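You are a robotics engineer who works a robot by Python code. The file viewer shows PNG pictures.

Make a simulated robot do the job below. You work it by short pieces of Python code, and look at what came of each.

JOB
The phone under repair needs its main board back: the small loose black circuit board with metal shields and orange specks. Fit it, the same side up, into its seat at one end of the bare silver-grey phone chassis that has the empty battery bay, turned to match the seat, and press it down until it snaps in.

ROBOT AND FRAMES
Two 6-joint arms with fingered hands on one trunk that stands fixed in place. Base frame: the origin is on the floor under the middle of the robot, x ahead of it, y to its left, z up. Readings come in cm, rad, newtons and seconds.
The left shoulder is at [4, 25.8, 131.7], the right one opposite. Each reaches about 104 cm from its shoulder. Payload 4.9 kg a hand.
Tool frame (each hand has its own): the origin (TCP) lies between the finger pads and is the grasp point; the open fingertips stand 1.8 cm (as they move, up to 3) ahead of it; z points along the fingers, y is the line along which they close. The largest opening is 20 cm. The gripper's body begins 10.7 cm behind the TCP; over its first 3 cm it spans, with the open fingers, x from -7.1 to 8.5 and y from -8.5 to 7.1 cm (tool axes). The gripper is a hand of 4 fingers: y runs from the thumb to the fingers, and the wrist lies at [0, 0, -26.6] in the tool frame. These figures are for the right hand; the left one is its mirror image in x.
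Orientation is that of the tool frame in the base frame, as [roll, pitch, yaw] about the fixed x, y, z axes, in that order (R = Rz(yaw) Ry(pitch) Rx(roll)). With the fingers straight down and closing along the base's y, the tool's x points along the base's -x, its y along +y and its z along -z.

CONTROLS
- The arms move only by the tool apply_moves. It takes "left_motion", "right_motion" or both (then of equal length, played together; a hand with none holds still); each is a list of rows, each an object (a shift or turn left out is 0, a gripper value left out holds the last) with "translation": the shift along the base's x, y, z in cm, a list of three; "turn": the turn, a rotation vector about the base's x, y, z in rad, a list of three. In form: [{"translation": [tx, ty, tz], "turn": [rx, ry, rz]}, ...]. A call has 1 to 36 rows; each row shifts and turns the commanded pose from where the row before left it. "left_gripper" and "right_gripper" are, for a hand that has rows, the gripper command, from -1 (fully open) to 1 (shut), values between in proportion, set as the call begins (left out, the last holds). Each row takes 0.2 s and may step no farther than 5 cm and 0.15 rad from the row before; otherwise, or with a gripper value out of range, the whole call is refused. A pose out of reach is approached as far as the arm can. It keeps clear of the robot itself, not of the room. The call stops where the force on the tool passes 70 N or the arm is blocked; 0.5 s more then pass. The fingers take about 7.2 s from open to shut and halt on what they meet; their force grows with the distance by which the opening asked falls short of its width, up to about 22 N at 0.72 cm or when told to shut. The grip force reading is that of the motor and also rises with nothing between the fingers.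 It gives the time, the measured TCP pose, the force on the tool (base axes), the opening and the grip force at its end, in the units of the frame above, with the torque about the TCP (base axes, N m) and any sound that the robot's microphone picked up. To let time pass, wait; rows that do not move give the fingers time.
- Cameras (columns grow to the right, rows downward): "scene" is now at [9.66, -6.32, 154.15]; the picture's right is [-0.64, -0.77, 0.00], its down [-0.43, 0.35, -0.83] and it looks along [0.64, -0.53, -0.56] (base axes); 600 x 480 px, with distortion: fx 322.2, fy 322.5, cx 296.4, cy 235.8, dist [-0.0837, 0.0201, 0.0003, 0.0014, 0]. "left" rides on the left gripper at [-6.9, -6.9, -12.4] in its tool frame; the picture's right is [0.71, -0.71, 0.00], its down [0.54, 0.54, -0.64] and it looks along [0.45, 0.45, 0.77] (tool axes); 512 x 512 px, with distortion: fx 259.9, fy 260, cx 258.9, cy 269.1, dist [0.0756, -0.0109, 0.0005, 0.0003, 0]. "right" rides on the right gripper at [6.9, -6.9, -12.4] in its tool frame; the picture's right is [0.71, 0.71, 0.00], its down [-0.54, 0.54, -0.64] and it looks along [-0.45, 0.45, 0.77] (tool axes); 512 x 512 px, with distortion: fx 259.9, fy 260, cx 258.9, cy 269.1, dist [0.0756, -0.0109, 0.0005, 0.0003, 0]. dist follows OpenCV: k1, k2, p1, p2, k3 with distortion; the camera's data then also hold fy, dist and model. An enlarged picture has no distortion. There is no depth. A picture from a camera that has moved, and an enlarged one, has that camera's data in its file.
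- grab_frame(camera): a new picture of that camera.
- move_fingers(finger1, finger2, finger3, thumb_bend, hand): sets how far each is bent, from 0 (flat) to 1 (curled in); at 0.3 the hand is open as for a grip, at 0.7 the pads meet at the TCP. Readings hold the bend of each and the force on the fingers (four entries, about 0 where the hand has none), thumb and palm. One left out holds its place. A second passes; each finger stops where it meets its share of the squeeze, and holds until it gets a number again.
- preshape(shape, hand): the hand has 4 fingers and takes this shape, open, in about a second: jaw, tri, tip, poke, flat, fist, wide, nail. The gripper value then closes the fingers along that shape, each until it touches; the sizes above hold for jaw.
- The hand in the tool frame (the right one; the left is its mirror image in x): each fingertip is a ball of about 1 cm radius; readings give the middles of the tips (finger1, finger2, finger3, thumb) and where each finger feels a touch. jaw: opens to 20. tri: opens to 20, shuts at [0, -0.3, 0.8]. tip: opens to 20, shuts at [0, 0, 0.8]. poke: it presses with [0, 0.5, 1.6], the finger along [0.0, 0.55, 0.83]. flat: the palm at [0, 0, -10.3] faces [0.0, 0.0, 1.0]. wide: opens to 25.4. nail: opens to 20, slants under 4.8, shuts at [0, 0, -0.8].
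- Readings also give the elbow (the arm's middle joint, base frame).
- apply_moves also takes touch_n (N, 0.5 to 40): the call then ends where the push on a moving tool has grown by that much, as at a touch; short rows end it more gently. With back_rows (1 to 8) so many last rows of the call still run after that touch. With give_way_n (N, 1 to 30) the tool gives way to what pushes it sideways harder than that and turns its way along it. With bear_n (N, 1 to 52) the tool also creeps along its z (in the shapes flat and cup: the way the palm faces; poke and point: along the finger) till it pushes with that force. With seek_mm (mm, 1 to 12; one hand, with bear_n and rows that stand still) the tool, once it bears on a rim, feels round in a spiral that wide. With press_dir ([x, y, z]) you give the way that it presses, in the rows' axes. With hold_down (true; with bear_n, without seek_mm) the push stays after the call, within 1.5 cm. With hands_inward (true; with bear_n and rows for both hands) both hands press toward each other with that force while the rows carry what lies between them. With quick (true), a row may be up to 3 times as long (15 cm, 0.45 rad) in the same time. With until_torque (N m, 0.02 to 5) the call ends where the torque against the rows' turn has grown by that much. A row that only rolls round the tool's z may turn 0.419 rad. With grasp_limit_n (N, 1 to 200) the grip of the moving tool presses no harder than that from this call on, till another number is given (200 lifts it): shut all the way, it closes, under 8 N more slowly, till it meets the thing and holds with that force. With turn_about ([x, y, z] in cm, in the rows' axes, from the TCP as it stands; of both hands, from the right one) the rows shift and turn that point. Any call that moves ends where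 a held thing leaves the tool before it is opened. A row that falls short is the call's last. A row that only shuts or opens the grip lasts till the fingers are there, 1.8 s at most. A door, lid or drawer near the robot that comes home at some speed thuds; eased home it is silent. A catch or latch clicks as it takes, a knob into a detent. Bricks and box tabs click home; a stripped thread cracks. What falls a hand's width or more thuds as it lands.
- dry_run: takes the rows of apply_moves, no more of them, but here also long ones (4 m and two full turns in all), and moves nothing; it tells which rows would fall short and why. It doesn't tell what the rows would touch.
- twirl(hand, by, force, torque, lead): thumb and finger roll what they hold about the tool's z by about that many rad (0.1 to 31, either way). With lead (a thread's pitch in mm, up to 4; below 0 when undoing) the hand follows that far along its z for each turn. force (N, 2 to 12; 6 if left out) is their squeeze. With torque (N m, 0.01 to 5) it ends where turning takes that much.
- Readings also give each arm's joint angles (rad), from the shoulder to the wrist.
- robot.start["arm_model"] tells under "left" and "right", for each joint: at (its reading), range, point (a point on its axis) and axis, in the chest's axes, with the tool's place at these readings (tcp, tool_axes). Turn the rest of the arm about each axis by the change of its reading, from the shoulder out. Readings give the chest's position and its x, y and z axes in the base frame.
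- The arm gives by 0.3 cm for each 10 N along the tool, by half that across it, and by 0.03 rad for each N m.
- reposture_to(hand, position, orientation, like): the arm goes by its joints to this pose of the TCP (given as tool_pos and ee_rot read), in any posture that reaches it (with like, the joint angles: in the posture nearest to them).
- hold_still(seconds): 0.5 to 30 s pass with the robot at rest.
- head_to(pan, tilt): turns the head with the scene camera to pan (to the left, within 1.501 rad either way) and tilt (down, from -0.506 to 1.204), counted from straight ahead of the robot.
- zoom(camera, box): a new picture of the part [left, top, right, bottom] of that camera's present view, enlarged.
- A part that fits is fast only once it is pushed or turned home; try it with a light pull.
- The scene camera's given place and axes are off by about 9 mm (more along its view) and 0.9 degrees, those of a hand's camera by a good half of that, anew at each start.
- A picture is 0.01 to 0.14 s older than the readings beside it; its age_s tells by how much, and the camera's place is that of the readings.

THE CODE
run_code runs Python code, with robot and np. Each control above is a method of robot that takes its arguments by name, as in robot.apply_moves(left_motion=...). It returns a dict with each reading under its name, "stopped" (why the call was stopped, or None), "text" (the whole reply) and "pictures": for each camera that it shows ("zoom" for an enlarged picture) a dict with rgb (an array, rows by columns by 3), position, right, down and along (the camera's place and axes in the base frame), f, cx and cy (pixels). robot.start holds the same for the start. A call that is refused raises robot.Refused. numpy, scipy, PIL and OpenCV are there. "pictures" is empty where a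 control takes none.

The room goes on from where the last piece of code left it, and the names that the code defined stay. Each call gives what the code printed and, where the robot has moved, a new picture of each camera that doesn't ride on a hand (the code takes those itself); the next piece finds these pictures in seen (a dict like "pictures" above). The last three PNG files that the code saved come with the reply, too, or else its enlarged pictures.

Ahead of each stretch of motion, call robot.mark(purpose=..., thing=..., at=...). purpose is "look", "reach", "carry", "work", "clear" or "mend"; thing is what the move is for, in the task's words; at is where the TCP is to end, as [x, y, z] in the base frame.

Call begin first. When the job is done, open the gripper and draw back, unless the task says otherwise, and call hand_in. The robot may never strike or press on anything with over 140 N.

Request:
begin()

```text
The code runs in /workdir/runs/start0.
time_s: 0.0
left_tool_pos: [73.67, -2.75, 112.35]
left_ee_rot: [-3.14, 0.001, 2.737]
left_force: [0.5, 0.4, -0.2]
left_wrist_torque: [0.0, 0.01, 0.01]
left_opening: 19.99
left_finger_force: 0.1
left_shape: jaw
left_bend: [0.3, 0.3, 0.3, 0.3]
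left_finger forces: [0.1, 0.0, 0.0, 0.0, 0.1, 0.0]
left_fingertips: [[-11.01, -0.06, 0.77], [-0.01, 11.0, 0.8], [10.97, 0.01, 0.8], [-0.01, -11.04, 0.78]]
left_joint angles: [1.339, -0.407, 0.0, 0.599, 2.016, 2.555, -2.644]
left_elbow: [37.93, 11.07, 127.2]
right_tool_pos: [45.47, -51.71, 113.45]
right_ee_rot: [-3.14, 0.0, 2.737]
right_force: [0.6, 0.4, 0.1]
right_wrist_torque: [-0.02, 0.03, 0.01]
right_opening: 20.0
right_finger_force: 0.1
right_shape: jaw
right_bend: [0.3, 0.3, 0.3, 0.3]
right_finger forces: [0.1, 0.1, 0.1, 0.0, 0.0, 0.1]
right_fingertips: [[10.92, -0.01, 0.83], [0.02, 10.87, 0.76], [-10.92, -0.03, 0.76], [-0.03, -10.98, 0.77]]
right_joint angles: [0.045, 1.813, 0.0, 1.923, -1.916, 1.855, 1.728]
right_elbow: [6.93, -61.87, 140.88]
chest position: [0.06, -0.03, 131.73]
chest axes: [[1.0, 0.0, 0.0], [0.0, 1.0, 0.0], [0.0, 0.0, 1.0]]
head pan, tilt: [-0.689, 0.592]
at 0 s; pictures: scene
```

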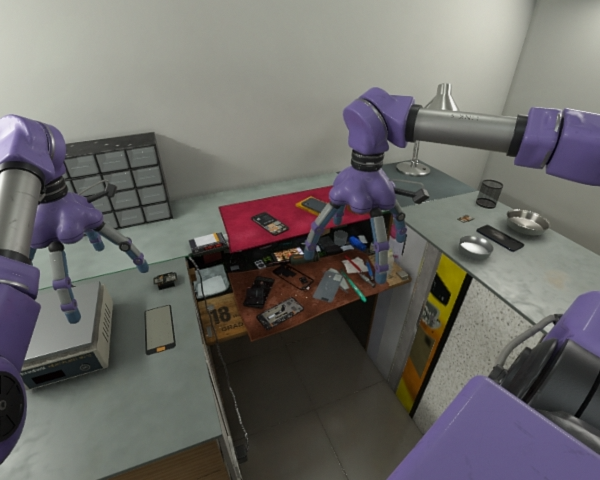

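```python
from PIL import Image
import cv2
def save(p,n): Image.fromarray(p['rgb']).save(n)
print(robot.start.keys())
z1=robot.zoom(camera='scene',box=[220,230,420,350])['pictures']['zoom'];save(z1,'z1.png')
z2=robot.zoom(camera='scene',box=[200,170,360,270])['pictures']['zoom'];save(z2,'z2.png')
r0=robot.grab_frame(camera='right')['pictures']['right'];save(r0,'r0.png')
print({k:v for k,v in z1.items() if k!='rgb'},z1['rgb'].shape)
print({k:v for k,v in r0.items() if k!='rgb'})
print(robot.start['arm_model'])
```

```text
dict_keys(['stopped', 'text', 'time_s', 'left_tool_pos', 'left_ee_rot', 'left_force', 'left_wrist_torque', 'left_opening', 'left_finger_force', 'left_shape', 'left_bend', 'left_finger forces', 'left_fingertips', 'left_joint angles', 'left_elbow', 'right_tool_pos', 'right_ee_rot', 'right_force', 'right_wrist_torque', 'right_opening', 'right_finger_force', 'right_shape', 'right_bend', 'right_finger forces', 'right_fingertips', 'right_joint angles', 'right_elbow', 'chest position', 'chest axes', 'head pan, tilt', 'pictures', 'arm_model'])
{'position': array([  9.66,  -6.32, 154.15]), 'right': array([-0.6365, -0.7713,  0.    ]), 'down': array([-0.4298,  0.3547, -0.8304]), 'along': array([ 0.6404, -0.5286, -0.5572]), 'f': 948.6, 'cx': 228.7, 'cy': 76.3, 'age_s': 0.04} (479, 600, 3)
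{'position': array([ 36.24, -55.27, 125.87]), 'right': array([-3.724e-01,  9.281e-01,  2.000e-04]), 'down': array([0.7104, 0.2849, 0.6435]), 'along': array([ 0.5972,  0.2398, -0.7655]), 'f': 259.9, 'cx': 258.9, 'cy': 269.1, 'fy': 260.0, 'dist': array([ 0.0756, -0.0109,  0.0005,  0.0003,  0.    ]), 'model': 'radial', 'age_s': 0.026}
{'left': {'at': [1.33937, -0.40596, 0.0, 0.59865, 2.01603, 2.55516, -2.6433], 'range': [[-1.15192, 2.96706], [-0.40143, 2.56563], [0.0, 0.0], [0.03491, 2.51327], [-2.86234, 2.86234], [-2.86234, 2.86234], [-3.00197, 3.00197]], 'point': [[4.0, 18.16, 0.0], [4.0, 25.81, 0.0], [14.01, 21.39, -2.36], [38.12, 11.07, -4.68], [50.2, 6.19, -2.94], [73.68, -2.64, 7.19], [73.68, -2.64, 1.69]], 'axis': [[0.0, -1.0, 0.0], [0.2295, 0.0, 0.9733], [0.0, 0.0, 0.0], [-0.3844, -0.9187, 0.0906], [-0.868, 0.3263, -0.3743], [-0.5365, 0.6797, 0.5002], [0.0001, 0.0, 1.0]], 'slides': [False, False, False, False, False, False, False], 'tcp': [73.68, -2.64, -19.38], 'tool_axes': [[-0.9194, 0.3934, 0.0001], [0.3934, 0.9194, 0.0], [-0.0001, 0.0, -1.0]]}, 'right': {'at': [0.04538, 1.81305, 0.0, 1.92248, -1.91585, 1.85441, 1.72875], 'range': [[-1.15192, 2.96706], [-0.40143, 2.56563], [0.0, 0.0], [0.03491, 2.51327], [-2.86234, 2.86234], [-2.86234, 2.86234], [-3.00197, 3.00197]], 'point': [[4.0, -18.17, 0.0], [4.0, -25.81, 0.0], [3.88, -36.68, 2.68], [6.87, -62.04, 9.09], [19.95, -60.77, 9.37], [45.42, -51.72, 8.29], [45.42, -51.72, 2.79]], 'axis': [[0.0, -1.0, 0.0], [-0.999, 0.0, -0.0454], [0.0, 0.0, 0.0], [-0.0441, 0.2399, 0.9698], [0.9416, 0.3345, -0.0399], [0.2117, 0.8397, -0.5001], [0.0004, 0.0, -1.0]], 'slides': [False, False, False, False, False, False, False], 'tcp': [45.43, -51.72, -18.28], 'tool_axes': [[-0.9192, 0.3937, -0.0004], [0.3937, 0.9192, 0.0001], [0.0004,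 0.0, -1.0]]}}
at 0 s; pictures: z1.png, z2.png, r0.png
```

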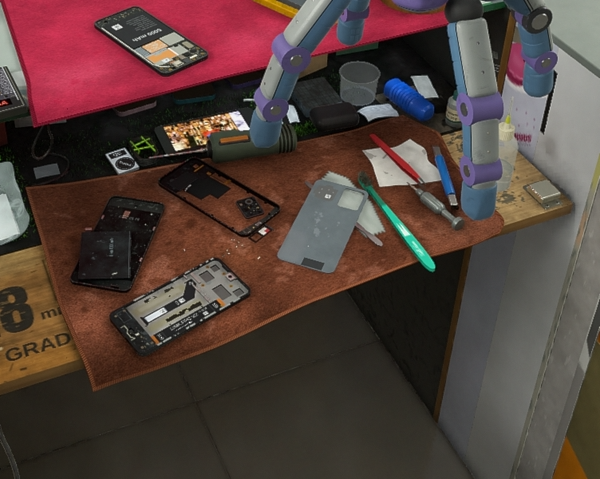

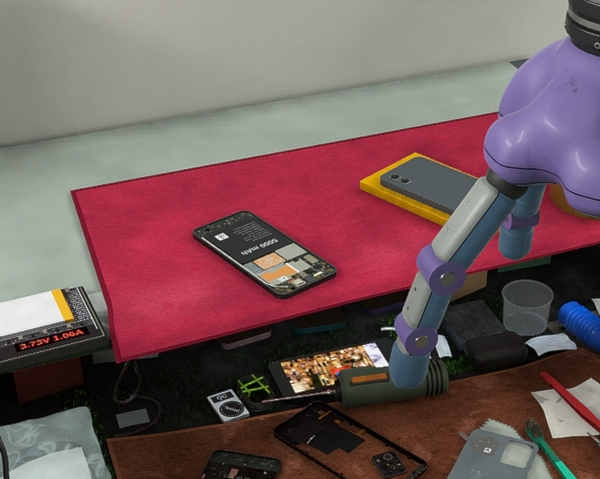

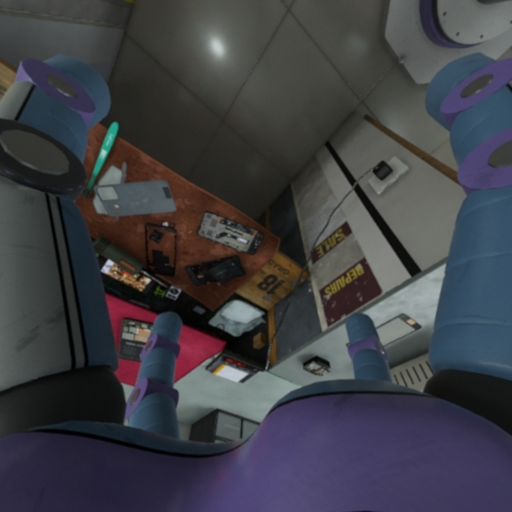

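```python
za=robot.zoom(camera='scene',box=[250,288,310,336])['pictures']['zoom'];save(za,'z1.png')
zb=robot.zoom(camera='scene',box=[140,260,190,300])['pictures']['zoom'];save(zb,'z2.png')
l0=robot.grab_frame(camera='left')['pictures']['left'];save(l0,'l0.png')
for p in (za,zb,l0): print({k:v for k,v in p.items() if k!='rgb'},p['rgb'].shape)
```

```text
{'position': array([  9.66,  -6.32, 154.15]), 'right': array([-0.6365, -0.7713,  0.    ]), 'down': array([-0.4298,  0.3547, -0.8304]), 'along': array([ 0.6404, -0.5286, -0.5572]), 'f': 3154.3, 'cx': 462.6, 'cy': -511.5, 'age_s': 0.04} (479, 600, 3)
{'position': array([  9.66,  -6.32, 154.15]), 'right': array([-0.6365, -0.7713,  0.    ]), 'down': array([-0.4298,  0.3547, -0.8304]), 'along': array([ 0.6404, -0.5286, -0.5572]), 'f': 3663.3, 'cx': 1823.4, 'cy': -272.7, 'age_s': 0.04} (479, 600, 3)
{'position': array([ 77.42, -11.8 , 124.69]), 'right': array([-9.283e-01, -3.720e-01,  9.000e-04]), 'down': array([-0.2845,  0.7114,  0.6426]), 'along': array([-0.2396,  0.5963, -0.7662]), 'f': 259.9, 'cx': 258.9, 'cy': 269.1, 'fy': 260.0, 'dist': array([ 0.0756, -0.0109,  0.0005,  0.0003,  0.    ]), 'model': 'radial', 'age_s': 0.021} (512, 512, 3)
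at 0 s; pictures: z1.png, z2.png, l0.png
```

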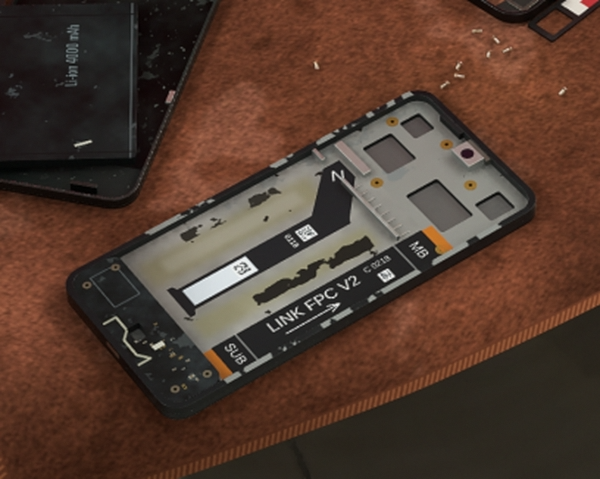

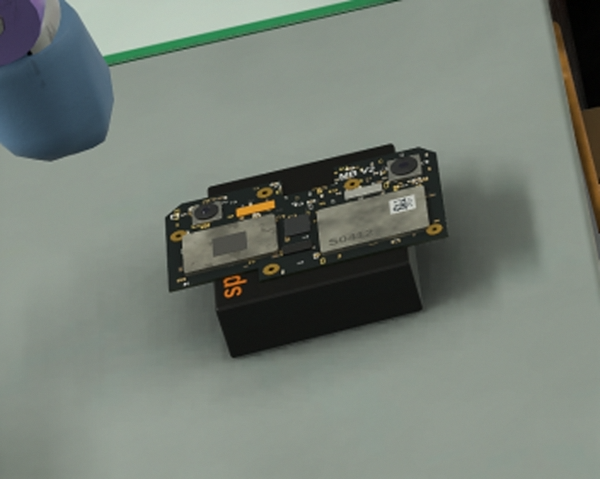

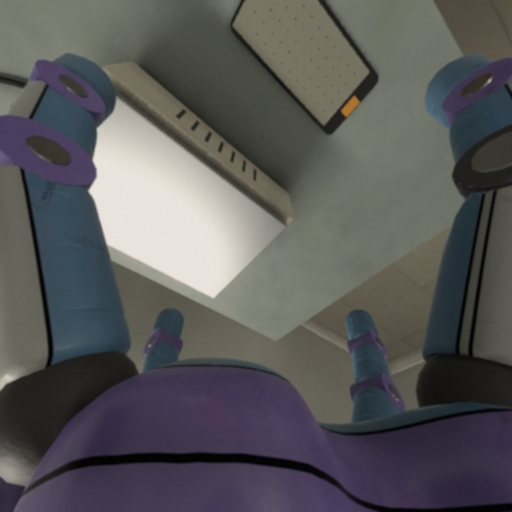

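```python
ra=robot.zoom(camera='right',box=[190,192,270,272])['pictures']['zoom'];save(ra,'z1.png')
rb=robot.zoom(camera='right',box=[286,336,346,396])['pictures']['zoom'];save(rb,'z2.png')
zc=robot.zoom(camera='scene',box=[274,292,309,320])['pictures']['zoom'];save(zc,'z3.png')
for p in (ra,rb,zc): print({k:v for k,v in p.items() if k!='rgb'},p['rgb'].shape)
```

```text
{'position': array([ 36.24, -55.27, 125.87]), 'right': array([-3.724e-01,  9.281e-01,  2.000e-04]), 'down': array([0.7104, 0.2849, 0.6435]), 'along': array([ 0.5972,  0.2398, -0.7655]), 'f': 1670.7, 'cx': 440.5, 'cy': 492.5, 'age_s': 0.026} (512, 512, 3)
{'position': array([ 36.24, -55.27, 125.87]), 'right': array([-3.724e-01,  9.281e-01,  2.000e-04]), 'down': array([0.7104, 0.2849, 0.6435]), 'along': array([ 0.5972,  0.2398, -0.7655]), 'f': 2242.5, 'cx': -229.4, 'cy': -566.2, 'age_s': 0.026} (512, 512, 3)
{'position': array([  9.66,  -6.32, 154.15]), 'right': array([-0.6365, -0.7713,  0.    ]), 'down': array([-0.4298,  0.3547, -0.8304]), 'along': array([ 0.6404, -0.5286, -0.5572]), 'f': 4567.4, 'cx': 370.8, 'cy': -759.7, 'age_s': 0.04} (479, 600, 3)
at 0 s; pictures: z1.png, z2.png, z3.png
```

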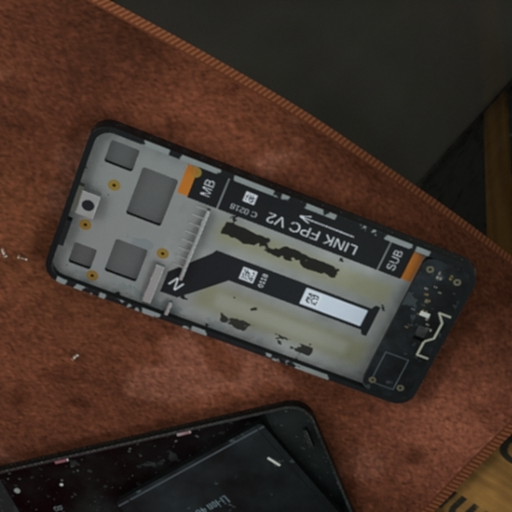

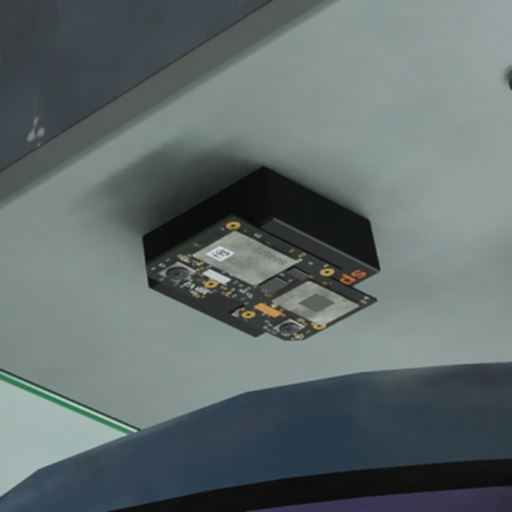

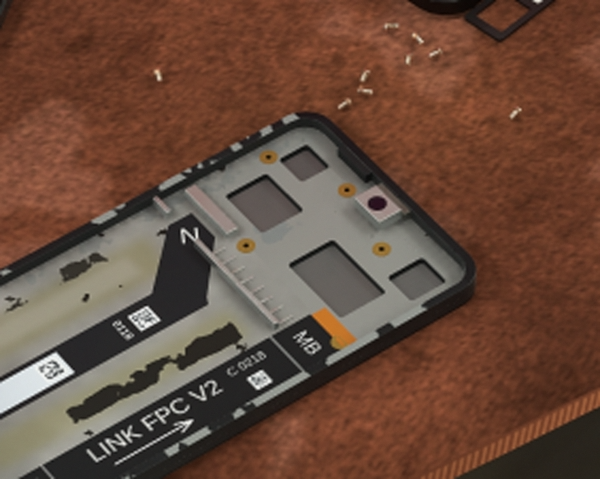

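```python
np.set_printoptions(precision=3,suppress=True,linewidth=150)
def ray(p,u,v):
    if 'dist' in p and p.get('dist') is not None:
        K=np.array([[p['f'],0,p['cx']],[0,p.get('fy',p['f']),p['cy']],[0,0,1]])
        x,y=cv2.undistortPoints(np.array([[[u,v]]],float),K,np.array(p['dist'])).ravel()
    else: x,y=(u-p['cx'])/p['f'],(v-p['cy'])/p['f']
    d=x*np.array(p['right'])+y*np.array(p['down'])+np.array(p['along'])
    return np.array(p['position'],float),d/np.linalg.norm(d)
def tri(obs):
    A=np.zeros((3,3));b=np.zeros(3);rs=[]
    for p,(u,v) in obs:
        o,d=ray(p,u,v);M=np.eye(3)-np.outer(d,d);A+=M;b+=M@o;rs.append((o,M))
    X=np.linalg.solve(A,b)
    return X,[np.linalg.norm(M@(X-o)) for o,M in rs]
def onz(p,uv,z):
    o,d=ray(p,*uv);return o+d*(z-o[2])/d[2]
def proj(p,X):
    v=np.array(X)-p['position'];x,y,z=v@p['right'],v@p['down'],v@p['along']
    x/=z;y/=z
    if p.get('dist') is not None:
        k1,k2,p1,p2,k3=p['dist'];r2=x*x+y*y;g=1+k1*r2+k2*r2*r2
        x,y=x*g+2*p1*x*y+p2*(r2+2*x*x),y*g+p1*(r2+2*y*y)+2*p2*x*y
    return np.array([p['cx']+p['f']*x,p['cy']+p.get('fy',p['f'])*y])
print('seat')
for a,b in [((268.5,157),(92.5,274.5)),((347,190),(85,225)),((381.5,249),(114.5,185)),((246,245.5),(162.5,253.5)),((377.5,203.5),(88,205.5))]:
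    print(tri([(zc,a),(ra,b)]))
print('board')
for a,b in [((178,235.5),(319,326)),((264.5,191.5),(248,314.5)),((352.5,184.5),(210.5,283.5)),((435,229),(233,225.5)),((271,269),(328,271.5))]:
    print(tri([(zb,a),(rb,b)]))
print('box')
for a,b in [((231,357),(368,221)),((423,311),(263,167))]:
    print(tri([(zb,a),(rb,b)]))
```

```text
seat
(array([ 71.787, -54.665,  74.533]), [np.float64(0.3095369888813121), np.float64(0.30953698888132053)])
(array([ 69.778, -55.426,  74.574]), [np.float64(0.2600312690873747), np.float64(0.2600312690874048)])
(array([ 67.814, -54.863,  74.567]), [np.float64(0.24783455685579192), np.float64(0.24783455685578248)])
(array([ 70.007, -52.547,  74.422]), [np.float64(0.27077533611841526), np.float64(0.27077533611840665)])
(array([ 68.758, -55.52 ,  74.884]), [np.float64(0.24974611524549867), np.float64(0.24974611524548676)])
board
(array([ 87.005, -18.175,  93.596]), [np.float64(0.4345588624346252), np.float64(0.43455886243461433)])
(array([ 87.208, -20.383,  93.618]), [np.float64(0.45918880491607234), np.float64(0.45918880491607056)])
(array([ 86.133, -22.179,  93.592]), [np.float64(0.4451918600108949), np.float64(0.44519186001087585)])
(array([ 83.206, -23.115,  93.618]), [np.float64(0.4359225236767607), np.float64(0.43592252367674)])
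(array([ 84.327, -19.49 ,  93.611]), [np.float64(0.44230452313528135), np.float64(0.4423045231352641)])
box
(array([ 84.004, -17.994,  91.898]), [np.float64(0.4163500760676908), np.float64(0.4163500760676906)])
(array([ 82.606, -22.199,  91.939]), [np.float64(0.39447721544393644), np.float64(0.39447721544394765)])
at 0 s; pictures: none, as the robot has not moved
```

```python
def ortho(p,c,z,half=5,n=800,ang=0):
    # image up = direction ang (base), image right = ang-90deg
    ex=np.array([np.sin(ang),-np.cos(ang),0]);ey=np.array([-np.cos(ang),-np.sin(ang),0])
    s=2*half/n
    g=(np.arange(n)-n/2)*s
    X=np.array([c[0],c[1],z])+g[None,:,None]*ex+g[:,None,None]*ey
    v=X-p['position'];zz=v@p['along']
    u=(p['cx']+p['f']*(v@p['right'])/zz).astype(np.float32);w=(p['cy']+p['f']*(v@p['down'])/zz).astype(np.float32)
    im=cv2.remap(p['rgb'],u,w,cv2.INTER_CUBIC)
    return im,(lambda a,b:np.array([c[0],c[1],z])+(a-n/2)*s*ex+(b-n/2)*s*ey)
i1,f1=ortho(zb,[85.5,-20.8],93.6,ang=-0.3,n=600);i2,f2=ortho(rb,[85.5,-20.8],93.6,ang=-0.3,n=600)
Image.fromarray(np.hstack([i1,i2])).save('z1.png')
i3,f3=ortho(zc,[69,-54],74.55,ang=-1.5,n=600);i4,f4=ortho(ra,[69,-54],74.55,ang=-1.5,n=600)
Image.fromarray(np.hstack([i3,i4])).save('z2.png')
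```

```text
at 0 s; pictures: z1.png, z2.png
```

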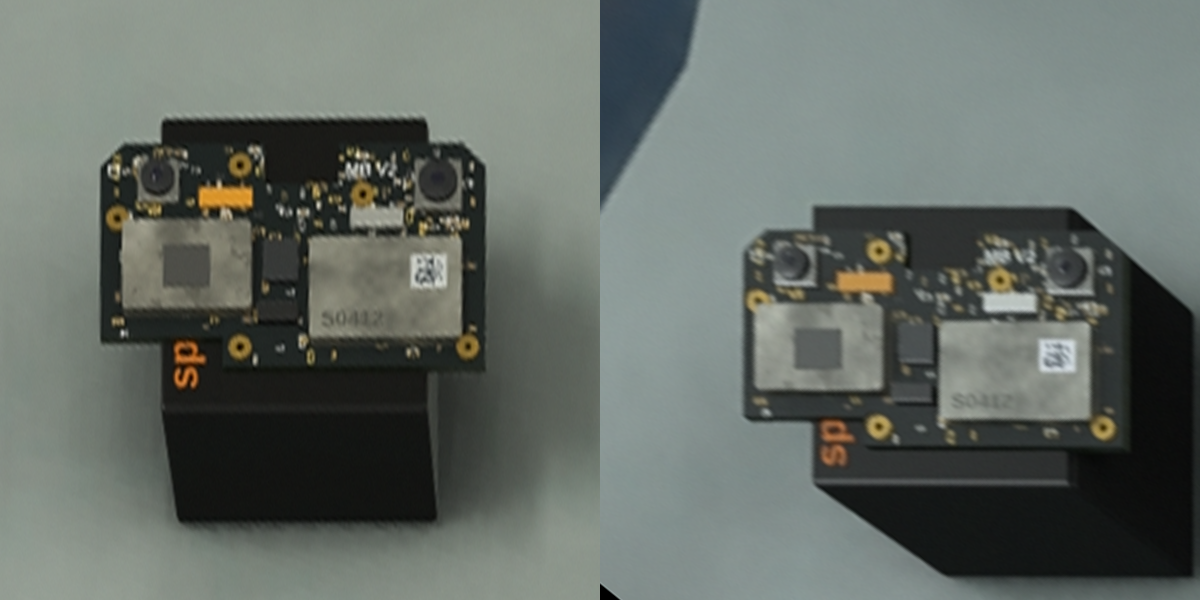

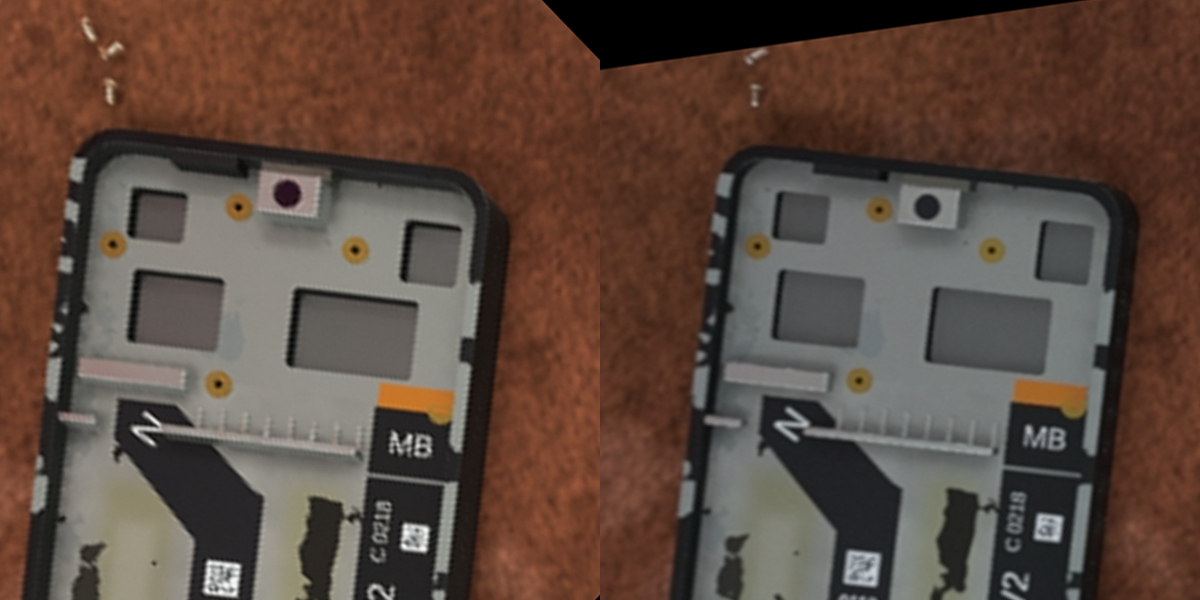

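```python
from scipy.spatial.transform import Rotation as Rot
a=robot.zoom(camera='scene',box=[290,200,410,296])['pictures']['zoom'];save(a,'z1.png')
a=robot.zoom(camera='scene',box=[110,235,165,279])['pictures']['zoom'];save(a,'z2.png')
a=robot.zoom(camera='right',box=[325,300,405,380])['pictures']['zoom'];save(a,'z3.png')
def Rof(rpy): return Rot.from_euler('xyz',rpy)
P0=np.array(robot.start['right_tool_pos']);R0=Rof(robot.start['right_ee_rot'])
def Rdown(yang,tilt=0,az=0):
    y=np.array([np.cos(yang),np.sin(yang),0]);z=np.array([0,0,-1.]);x=np.cross(y,z)
    R=Rot.from_matrix(np.array([x,y,z]).T)
    return Rot.from_rotvec(tilt*np.array([np.sin(az),-np.cos(az),0]))*R
def row(Pa,Ra,Pb,Rb): return {'translation':list(map(float,np.array(Pb)-Pa)),'turn':list(map(float,(Rb*Ra.inv()).as_rotvec()))}
for t in (0,0.2,0.3):
    Ra=Rdown(1.27,t,-0.3);Rb=Rdown(1.27-1.3,t,-1.6)
    print(t,Ra.apply([0,0,1]))
    print(robot.dry_run(right_motion=[row(P0,R0,[85.4,-20.8,94.4],Ra)])['text'])
    print(robot.dry_run(right_motion=[row(P0,R0,[69,-54,76],Rb)])['text'])
```

```text
0 [ 0.  0. -1.]
right hand would fall short: row 1 (row 1: joint 2 at its end (1 is at the shoulder); short by 40.6 cm and 0.07 rad; no clear posture reaches the last pose from here; it does with the tool turned by [0.244, -0.471, 0.0] rad about the base axes)
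right fingertips at the last pose, as now bent (base frame): [[74.9, -17.6, 93.6], [88.6, -10.4, 93.6], [95.8, -24.0, 93.6], [82.1, -31.3, 93.5]]
right hand would fall short: row 1 (row 1: joint 2 at its end (1 is at the shoulder); short by 16.0 cm and 0.436 rad; another posture of the arm reaches the last pose)
right fingertips at the last pose, as now bent (base frame): [[69.3, -43.1, 75.1], [79.9, -54.3, 75.2], [68.6, -64.9, 75.2], [58.0, -53.7, 75.1]]
0.2 [ 0.19  -0.059 -0.98 ]
right hand would fall short: row 1 (row 1: joint 2 at its end (1 is at the shoulder); short by 39.9 cm and 0.157 rad; another posture of the arm reaches the last pose)
right fingertips at the last pose, as now bent (base frame): [[75.3, -17.7, 91.4], [88.7, -10.4, 93.6], [95.7, -24.0, 95.7], [82.3, -31.4, 93.6]]
right hand would fall short: row 1 (row 1: joint 2 at its end (1 is at the shoulder); short by 18.3 cm and 0.506 rad; another posture of the arm reaches the last pose)
right fingertips at the last pose, as now bent (base frame): [[69.3, -43.5, 73.0], [79.9, -54.5, 75.2], [68.6, -64.8, 77.3], [58.0, -53.8, 75.1]]
0.3 [ 0.282 -0.087 -0.955]
right hand would fall short: row 1 (row 1: joint 2 at its end (1 is at the shoulder); short by 39.5 cm and 0.244 rad; another posture of the arm reaches the last pose)
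right fingertips at the last pose, as now bent (base frame): [[75.6, -17.8, 90.4], [88.8, -10.5, 93.6], [95.5, -24.0, 96.8], [82.3, -31.4, 93.6]]
right hand would fall short: row 1 (row 1: joint 2 at its end (1 is at the shoulder); short by 19.4 cm and 0.524 rad; another posture of the arm reaches the last pose)
right fingertips at the last pose, as now bent (base frame): [[69.3, -43.8, 72.0], [79.8, -54.6, 75.2], [68.6, -64.7, 78.4], [58.0, -53.9, 75.2]]
at 0 s; pictures: scene, z1.png, z2.png, z3.png
```

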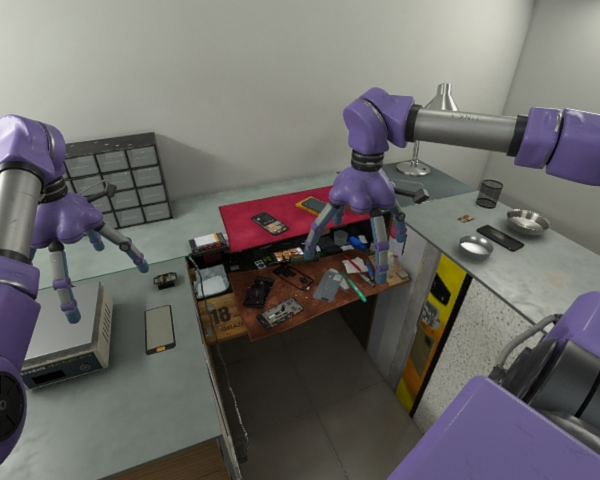

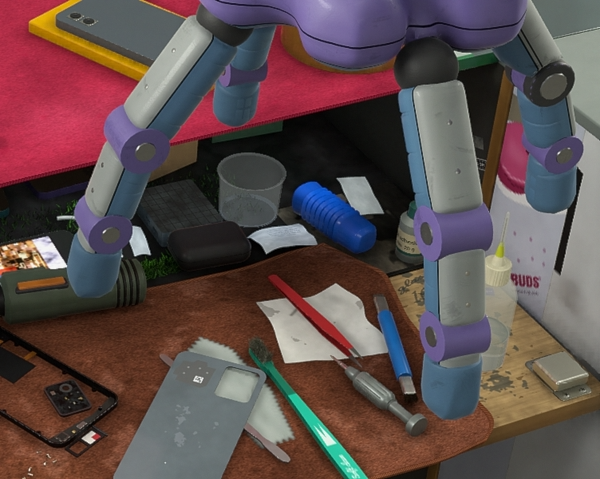

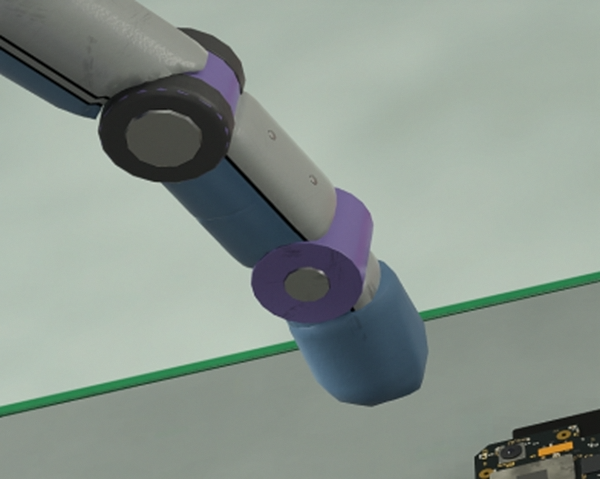

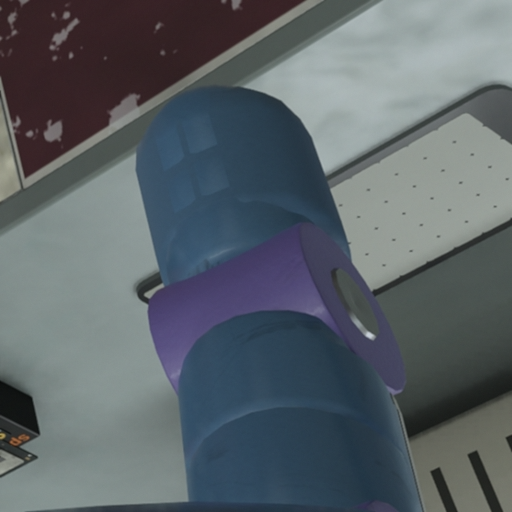

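```python
from scipy.optimize import least_squares
AM=robot.start['arm_model'];CH=np.array(robot.start['chest position'])
def fk(q,arm='right',pts=False):
    m=AM[arm];T=np.eye(4);out=[]
    for i in range(7):
        ax=np.array(m['axis'][i]);p=np.array(m['point'][i])
        out.append((T@np.r_[p,1])[:3]+CH)
        if np.linalg.norm(ax)<.5: continue
        R=Rot.from_rotvec(ax/np.linalg.norm(ax)*(q[i]-m['at'][i])).as_matrix()
        A=np.eye(4);A[:3,:3]=R;A[:3,3]=p-R@p;T=T@A
    P=(T@np.r_[m['tcp'],1])[:3]+CH;R=Rot.from_matrix(T[:3,:3]@np.array(m['tool_axes']).T)
    return (P,R,out) if pts else (P,R)
idx=[0,1,3,4,5,6]
def ik(P,R,q0,arm='right'):
    rg=np.array(AM[arm]['range'])[idx]
    def f(x):
        q=np.zeros(7);q[idx]=x;p,r=fk(q,arm);return np.r_[p-P,30*(r*R.inv()).as_rotvec()]
    s=least_squares(f,np.clip(np.array(q0)[idx],rg[:,0]+1e-3,rg[:,1]-1e-3),bounds=(rg[:,0],rg[:,1]),max_nfev=60)
    q=np.zeros(7);q[idx]=s.x;return q,np.linalg.norm(s.fun)
def allik(P,R,n=24):
    rng=np.random.default_rng(0);rg=np.array(AM['right']['range']);S=[]
    for k in range(n):
        q0=rng.uniform(rg[:,0],rg[:,1]+1e-9);q0[:4]=[1.1,0.2,0,0.5]
        q,e=ik(np.array(P),R,q0)
        if e<0.02 and not any(np.abs(q-s).max()<0.05 for s in S): S.append(q)
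    return S
for ya in (1.27,1.27-np.pi):
  for t in (0.2,0.25):
    print('y',ya,'t',t)
    for P,R in (([85.4,-20.8,94.7],Rdown(ya,t,-0.3)),([69,-54,76],Rdown(ya-1.3,t,-1.6))):
        W=np.array(P)+R.apply([0,0,-26.6]);print(' d',np.linalg.norm(W-[4.06,-25.84,131.73]).round(2),allik(P,R,12))
```

```text
y 1.27 t 0.2
 d 77.36 [array([ 1.322, -0.086,  0.   ,  0.204,  2.568,  1.602,  1.49 ]), array([ 1.319, -0.086,  0.   ,  0.209,  0.38 , -1.605, -0.698]), array([ 1.358, -0.086,  0.   ,  0.135,  2.587,  1.559,  1.511])]
 d 75.1 [array([0.787, 0.329, 0.   , 0.655, 2.651, 1.716, 2.41 ]), array([ 0.787,  0.329,  0.   ,  0.655,  0.559, -1.716,  0.318])]
y 1.27 t 0.25
 d 76.21 [array([ 1.154, -0.095,  0.   ,  0.516,  2.479,  1.731,  1.425]), array([ 1.154, -0.095,  0.   ,  0.516,  0.399, -1.731, -0.654])]
 d 74.87 [array([0.772, 0.312, 0.   , 0.679, 2.593, 1.717, 2.433]), array([ 0.772,  0.312,  0.   ,  0.68 ,  0.501, -1.717,  0.342])]
y -1.871592653589793 t 0.2
 d 77.36 [array([ 1.324, -0.086,  0.   ,  0.2  ,  2.569,  1.599, -1.65 ]), array([ 1.321, -0.086,  0.   ,  0.206,  0.379, -1.603,  2.443])]
 d 75.1 [array([ 0.787,  0.329,  0.   ,  0.655,  2.651,  1.716, -0.731]), array([ 0.787,  0.329,  0.   ,  0.655,  0.559, -1.716, -2.824])]
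y -1.871592653589793 t 0.25
 d 76.21 [array([ 1.154, -0.095,  0.   ,  0.515,  2.479,  1.73 , -1.716]), array([ 1.154, -0.095,  0.   ,  0.516,  0.399, -1.731,  2.487])]
 d 74.87 [array([ 0.773,  0.312,  0.   ,  0.679,  2.593,  1.717, -0.708]), array([ 0.772,  0.312,  0.   ,  0.679,  0.501, -1.717, -2.8  ])]
at 0 s; pictures: none, as the robot has not moved
```

```python
q0=np.array(robot.start['right_joint angles'])
Rg=Rdown(1.27,0.22,-0.3)
Ph=np.array([80.5,-23,106.])
qh,e=ik(Ph,Rg,[1.15,-0.1,0,0.52,0.4,-1.73,-0.65]);print(qh,e,Rg.as_euler('xyz'))
for s in np.linspace(0,1,11):
    P,R,o=fk(q0+(qh-q0)*s,pts=True);print(round(s,1),P,R.apply([0,0,1]),'wrist',o[5],'elbow',o[3])
print(robot.dry_run(left_motion=[{'translation':[0,15,0]}])['text'])
# surroundings
S=seen['scene']
for n,uv,z in [('display',(160,306),92),('display2',(160,352),92),('heater',(100,283),99),('heater2',(97,347),99),('counter edge',(186,262),91.9),('counter edge',(220,436),91.9),('redmat',(231,252),91.9),('redmat',(310,233),91.9),('meter',(191,250),93),('meter',(220,243),93),('right counter',(405,222),91.9),('right counter',(470,273),91.9)]:
    print(n,onz(S,uv,z))
```

```text
[ 1.063 -0.073  0.     0.985  0.746 -2.332 -0.39 ] 4.345070459389105e-11 [3.141 0.22  2.841]
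0.0 [ 45.463 -51.731 113.428] [-0.001 -0.    -1.   ] wrist [ 45.478 -51.731 139.998] elbow [  6.934 -62.07  140.817]
0.1 [ 56.312 -47.142 116.809] [ 0.39   0.338 -0.856] wrist [ 45.941 -56.115 139.566] elbow [  7.012 -63.106 134.184]
0.2 [ 65.911 -45.518 125.711] [ 0.715  0.528 -0.458] wrist [ 46.923 -59.559 137.888] elbow [  8.476 -62.819 127.664]
0.3 [ 72.413 -49.59  136.132] [0.891 0.454 0.032] wrist [ 48.752 -61.647 135.28 ] elbow [ 11.218 -61.22  121.705]
0.4 [ 75.916 -58.59  142.378] [0.915 0.129 0.382] wrist [ 51.606 -62.016 132.216] elbow [ 15.008 -58.366 116.707]
0.5 [ 78.172 -68.115 140.686] [ 0.855 -0.291  0.43 ] wrist [ 55.465 -60.385 129.259] elbow [ 19.518 -54.358 112.988]
0.6 [ 80.86  -72.492 131.625] [ 0.782 -0.599  0.175] wrist [ 60.085 -56.591 126.985] elbow [ 24.345 -49.338 110.757]
0.7 [ 83.955 -68.12  119.558] [ 0.713 -0.659 -0.238] wrist [ 65.011 -50.6   125.891] elbow [ 29.048 -43.484 110.102]
0.8 [ 85.76  -55.558 109.718] [ 0.607 -0.491 -0.625] wrist [ 69.616 -42.525 126.316] elbow [ 33.182 -37.004 110.976]
0.9 [ 84.58  -38.906 105.214] [ 0.429 -0.237 -0.872] wrist [ 73.177 -32.623 128.376] elbow [ 36.34  -30.128 113.207]
1.0 [ 80.5 -23.  106. ] [ 0.208 -0.064 -0.976] wrist [ 74.958 -21.289 131.929] elbow [ 38.184 -23.1   116.514]
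left hand would fall short: row 1 (row 1: joint 5, 6 at its end (1 is at the shoulder); short by 8.1 cm and 0.0 rad; no clear posture reaches the last pose from here; it does with the tool turned by [0.105, -0.244, 0.0] rad about the base axes)
left fingertips at the last pose, as now bent (base frame): [[83.8, 8.0, 111.5], [78.0, 22.5, 111.5], [63.6, 16.7, 111.5], [69.4, 2.3, 111.5]]
display [ 78.394 -16.085  92.   ]
display2 [ 64.192 -10.76   92.   ]
heater [88.582 -5.358 99.   ]
heater2 [67.488 -0.038 99.   ]
counter edge [ 91.856 -29.418  91.9  ]
counter edge [ 39.358 -12.604  91.9  ]
redmat [ 87.437 -43.047  91.9  ]
redmat [ 79.525 -70.182  91.9  ]
meter [ 95.266 -32.862  93.   ]
meter [ 92.764 -42.076  93.   ]
right counter [  62.518 -102.565   91.9  ]
right counter [ 32.369 -92.95   91.9  ]
at 0 s; pictures: scene
```

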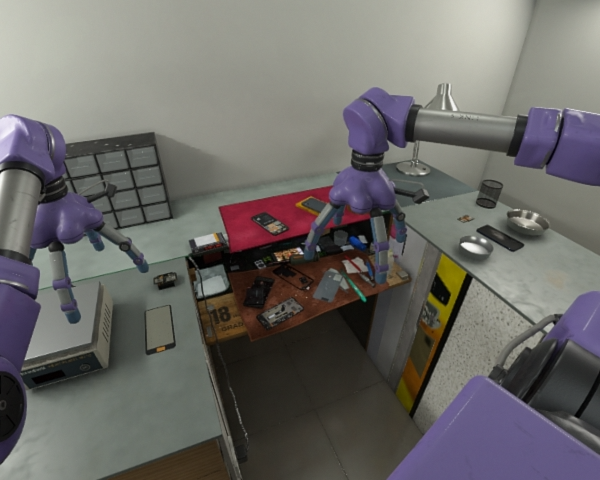

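```python
ql=np.array(robot.start['left_joint angles']);PL,RL=fk(ql,'left')
for tr,tu in [([0,13,0],[0.1,-0.25,0]),([4,13,0],[0.1,-0.2,0.1]),([5,13,0],[0,0,0.15]),([6,13,0],[0.05,-0.12,0.15])]:
    q,e=ik(PL+tr,Rot.from_rotvec(tu)*RL,ql,'left');print(q,round(e,3))
    print(robot.dry_run(left_motion=[{'translation':tr,'turn':tu}])['text'])
for n,uv,z in [('cabinet',(173,217),92),('cabinet',(100,231),92)]: print(n,onz(S,uv,z))
a=robot.zoom(camera='scene',box=[0,100,240,400])['pictures']['zoom'];save(a,'z1.png')
print(tri([(S,(100,282)),(l0,(131,63))]))
```

```text
[ 0.984 -0.357  0.     1.246  1.637  2.647 -3.002] 1.132
left hand would fall short: row 1 (row 1: the arm would meet the robot's body; short by 11.6 cm and 0.244 rad; no clear posture reaches the last pose from here; it does with the tool turned by [-0.227, -0.087, -0.07] rad about the base axes)
left fingertips at the last pose, as now bent (base frame): [[83.7, 6.0, 113.6], [77.9, 20.5, 113.6], [64.0, 14.9, 109.5], [69.8, 0.4, 109.5]]
[ 1.145 -0.299  0.     0.971  1.816  2.552 -2.776] 0.0
every row is in reach
left fingertips at the last pose, as now bent (base frame): [[88.2, 7.1, 113.2], [81.0, 20.8, 113.3], [67.5, 13.8, 109.9], [74.7, 0.1, 109.7]]
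[ 1.426 -0.21   0.     0.457  2.19   2.414 -2.549] 0.0
every row is in reach
left fingertips at the last pose, as now bent (base frame): [[89.3, 7.6, 111.5], [81.4, 21.0, 111.5], [68.0, 13.1, 111.5], [75.9, -0.3, 111.5]]
[ 1.306 -0.245  0.     0.679  2.062  2.42  -2.574] 0.0
every row is in reach
left fingertips at the last pose, as now bent (base frame): [[90.4, 7.6, 112.6], [82.5, 21.0, 112.5], [69.2, 13.2, 110.4], [77.1, -0.2, 110.6]]
cabinet [121.35  -36.894  92.   ]
cabinet [129.338 -11.804  92.   ]
(array([ 85.313,  -6.43 , 101.239]), [np.float64(0.9790861419243112), np.float64(0.979086141924312)])
at 0 s; pictures: scene, z1.png
```

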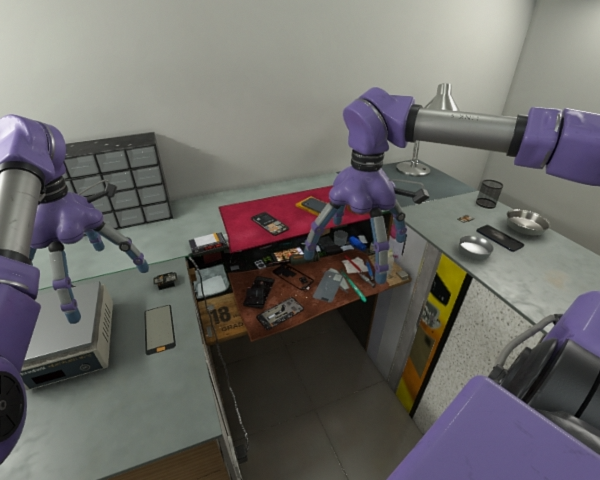

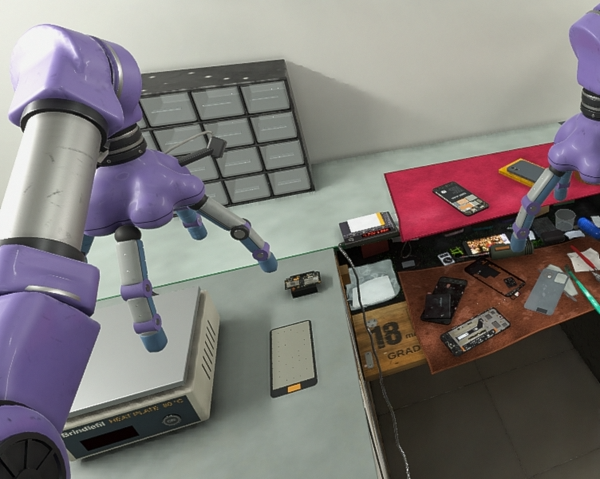

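```python
S0=seen['scene']
def show(r,keys=('stopped','time_s','right_tool_pos','right_ee_rot','right_force','right_opening','right_finger_force','right_bend','right_finger forces','right_fingertips','right_joint angles')):
    for k in keys: print(k,r.get(k))
robot.mark(purpose='clear',thing='left hand, to make room at the main board',at=[78.7,10.3,112.4])
w=[0.17,0.33,0.33,0.17]
r=robot.apply_moves(left_motion=[{'translation':[5*k,13*k,0],'turn':[0,0,0.15*k]} for k in w]);print(r['stopped'],r['left_tool_pos'])
Ph=np.array([82.8,-20.6,104.])
qh,e=ik(Ph,Rg,qh);print(qh,e)
robot.mark(purpose='reach',thing='main board',at=list(map(float,Ph)))
try:
    r=robot.reposture_to(hand='right',position=list(map(float,Ph)),orientation=list(map(float,Rg.as_euler('xyz'))),like=list(map(float,qh)))
    print(r['text'])
except robot.Refused as ex: print('refused',ex)
```

```text
None [78.82, 10.32, 112.34]
[ 1.13  -0.103  0.     0.802  0.615 -2.145 -0.471] 1.0081194934829985e-13
time_s: 10.6
left_tool_pos: [78.83, 10.31, 112.33]
left_ee_rot: [-3.138, 0.003, 2.884]
left_force: [0.2, 0.2, -0.7]
left_wrist_torque: [0.01, -0.02, 0.01]
left_opening: 20.0
left_finger_force: 0.1
left_shape: jaw
left_bend: [0.3, 0.3, 0.3, 0.3]
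left_finger forces: [0.1, 0.0, 0.0, 0.0, 0.0, 0.2]
left_fingertips: [[-11.01, -0.06, 0.77], [-0.01, 11.0, 0.8], [10.97, 0.01, 0.8], [-0.01, -11.04, 0.78]]
left_joint angles: [1.428, -0.208, 0.0, 0.457, 2.197, 2.41, -2.548]
left_elbow: [40.56, 18.13, 129.74]
right_tool_pos: [82.69, -20.53, 103.95]
right_ee_rot: [-3.138, 0.222, 2.84]
right_force: [1.2, 0.2, 0.1]
right_wrist_torque: [-0.04, -0.04, 0.02]
right_opening: 20.0
right_finger_force: 0.0
right_shape: jaw
right_bend: [0.3, 0.3, 0.3, 0.3]
right_finger forces: [0.1, 0.0, 0.1, 0.0, 0.1, 0.0]
right_fingertips: [[10.92, -0.01, 0.83], [0.02, 10.87, 0.76], [-10.92, -0.03, 0.76], [-0.03, -10.98, 0.77]]
right_joint angles: [1.136, -0.103, 0.0, 0.794, 0.609, -2.14, -0.473]
right_elbow: [38.93, -22.16, 118.95]
chest position: [0.06, -0.01, 131.73]
chest axes: [[1.0, 0.0, 0.0], [0.0, 1.0, -0.0002], [0.0, 0.0002, 1.0]]
head pan, tilt: [-0.689, 0.592]
at 11 s; pictures: scene
```

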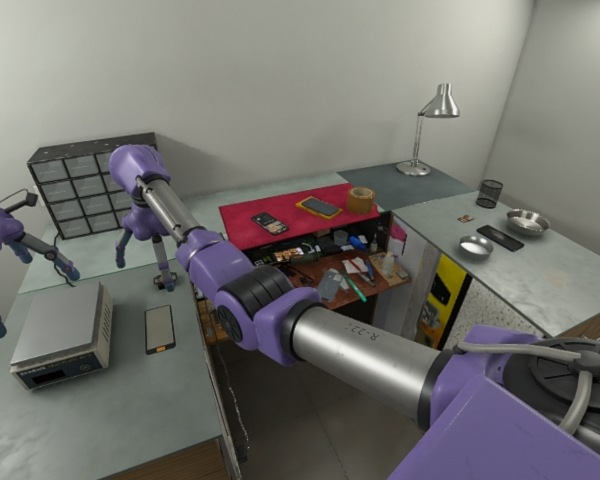

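```python
rA=r
r=robot.preshape(shape='tip',hand='right');show(r);rA2=r
h1=robot.grab_frame(camera='right')['pictures']['right'];save(h1,'z1.png')
def zoomat(cam,full,X,half):
    u,v=proj(full,X);hv=half if cam!='scene' else half*0.8
    H,W=full['rgb'].shape[:2]
    u=np.clip(u,half,W-1-half);v=np.clip(v,hv,H-1-hv)
    return robot.zoom(camera=cam,box=[int(round(u-half)),int(round(v-hv)),int(round(u+half)),int(round(v+hv))])['pictures']['zoom']
hb1=zoomat('right',h1,[85.4,-20.8,93.6],55);save(hb1,'z2.png')
sb1=zoomat('scene',S0,[83,-20.8,102],55);save(sb1,'z3.png')
```

```text
stopped None
time_s 11.4
right_tool_pos [82.69, -20.56, 103.94]
right_ee_rot [-3.138, 0.222, 2.84]
right_force [-0.3, -0.8, -0.2]
right_opening 20.0
right_finger_force 0.1
right_bend [0.0, 0.3, 0.0, 0.3]
right_finger forces [0.0, 0.0, 0.0, 0.0, 0.2, 0.1]
right_fingertips [[14.52, 0.0, -1.25], [0.02, 10.87, 0.76], [-14.53, 0.0, -1.18], [-0.03, -10.98, 0.77]]
right_joint angles [1.134, -0.103, 0.0, 0.794, 0.609, -2.14, -0.473]
at 11 s; pictures: scene, z1.png, z2.png, z3.png
```

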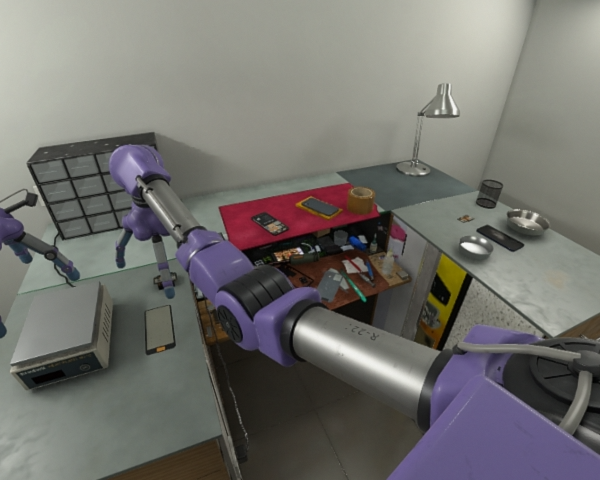

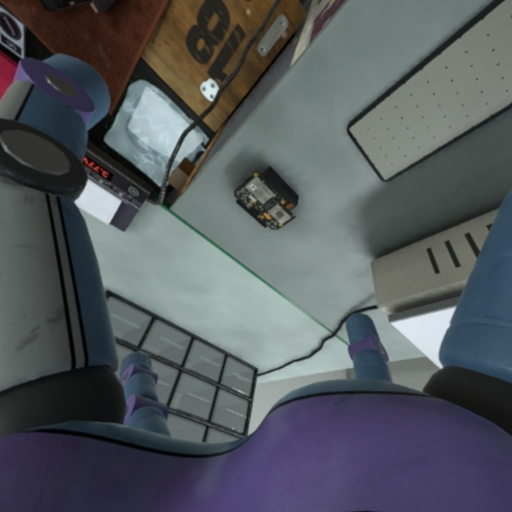

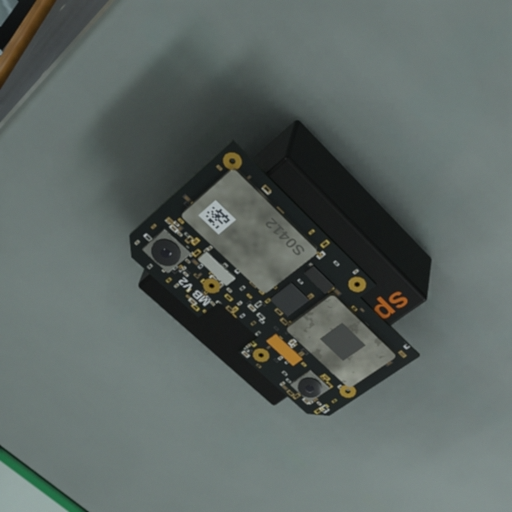

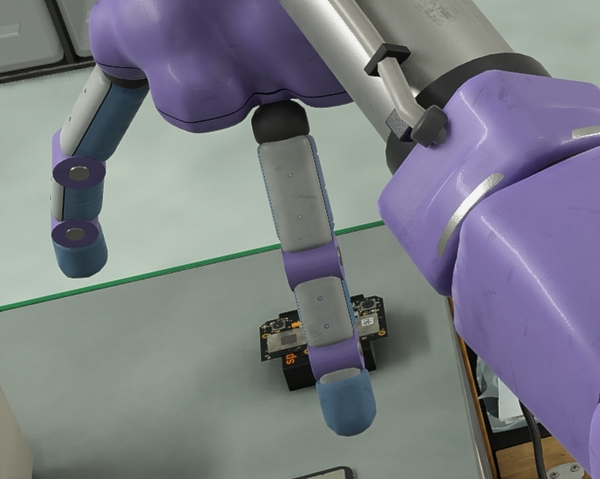

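```python
def ring(p,uv,rad):
    im=p['rgb'].astype(float);u,v=uv
    for it in range(4):
        yy,xx=np.mgrid[0:im.shape[0],0:im.shape[1]]
        m=((xx-u)**2+(yy-v)**2)<rad**2
        g=(im[...,0]+im[...,1])/2-im[...,2]
        hi=np.percentile(g[m],90);lo=np.percentile(g[m],15)
        wgt=np.clip((g-(lo+0.35*(hi-lo)))/(0.3*(hi-lo)),0,1)*m
        from scipy import ndimage as ni
        lab,n=ni.label(wgt>0);sz=ni.sum(wgt,lab,range(1,n+1));k=np.argmax(sz)+1
        wgt=np.maximum(wgt*(lab==k),ni.binary_fill_holes((wgt>0.9)&(lab==k)))
        u,v=(wgt*xx).sum()/wgt.sum(),(wgt*yy).sum()/wgt.sum()
    return np.array([u,v])
def crops(p,uvs,hw=20,sc=5):
    out=[]
    for u,v in uvs:
        M=np.array([[sc,0,sc*(hw-u)],[0,sc,sc*(hw-v)]],float)
        c=cv2.warpAffine(p['rgb'],M,(2*hw*sc,2*hw*sc),flags=cv2.INTER_CUBIC)
        cv2.drawMarker(c,(hw*sc,hw*sc),(255,0,0),cv2.MARKER_CROSS,12,1);out.append(c)
    return np.hstack(out)
B_zb=[ring(zb,a,10) for a in [(178,235.5),(264.5,191.5),(352.5,184.5),(435,229),(271,269)]]
B_rb=[ring(rb,a,8) for a in [(319,326),(248,314.5),(210.5,283.5),(233,225.5),(328,271.5)]]
B_h1=[ring(hb1,a,12) for a in [(347.5,391),(261,355),(211,285),(232,161),(357,284)]]
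S_zc=[ring(zc,a,12) for a in [(268.5,157),(347,190),(381.5,249),(246,245.5)]]
S_ra=[ring(ra,a,8) for a in [(92.5,274.5),(85,225),(114.5,185),(162.5,253.5)]]
Image.fromarray(np.vstack([crops(zb,B_zb),crops(rb,B_rb),crops(hb1,B_h1),crops(zc,S_zc+S_zc[:1]),crops(ra,S_ra+S_ra[:1])])).save('z1.png')
print(B_h1)
def pose(r): return np.array(r['right_tool_pos']),Rof(r['right_ee_rot'])
PA,RA=pose(rA2)
ft=[zoomat('right',h1,PA+RA.apply(t),43) for t in rA2['right_fingertips'][1:]]
ims=[]
def circle_pts(p,C,rr=1.0,n=60):
    d=C-p['position'];D=np.linalg.norm(d);d/=D;a=np.cross(d,[0.3,0.5,0.8]);a/=np.linalg.norm(a);b=np.cross(d,a)
    return [proj(p,C-d*rr*rr/D+rr*np.sqrt(1-rr*rr/D/D)*(np.cos(t)*a+np.sin(t)*b)) for t in np.linspace(0,2*np.pi,n)]
for p,t in zip(ft,rA2['right_fingertips'][1:]):
    im=p['rgb'].copy()
    for u in circle_pts(p,PA+RA.apply(t)): cv2.circle(im,(int(u[0]),int(u[1])),1,(255,0,0),-1)
    ims.append(im)
Image.fromarray(np.hstack(ims)).save('z2.png')
```

```text
[array([347.299, 391.185]), array([260.603, 354.646]), array([210.405, 285.252]), array([231.882, 160.448]), array([356.713, 283.885])]
at 11 s; pictures: z1.png, z2.png
```

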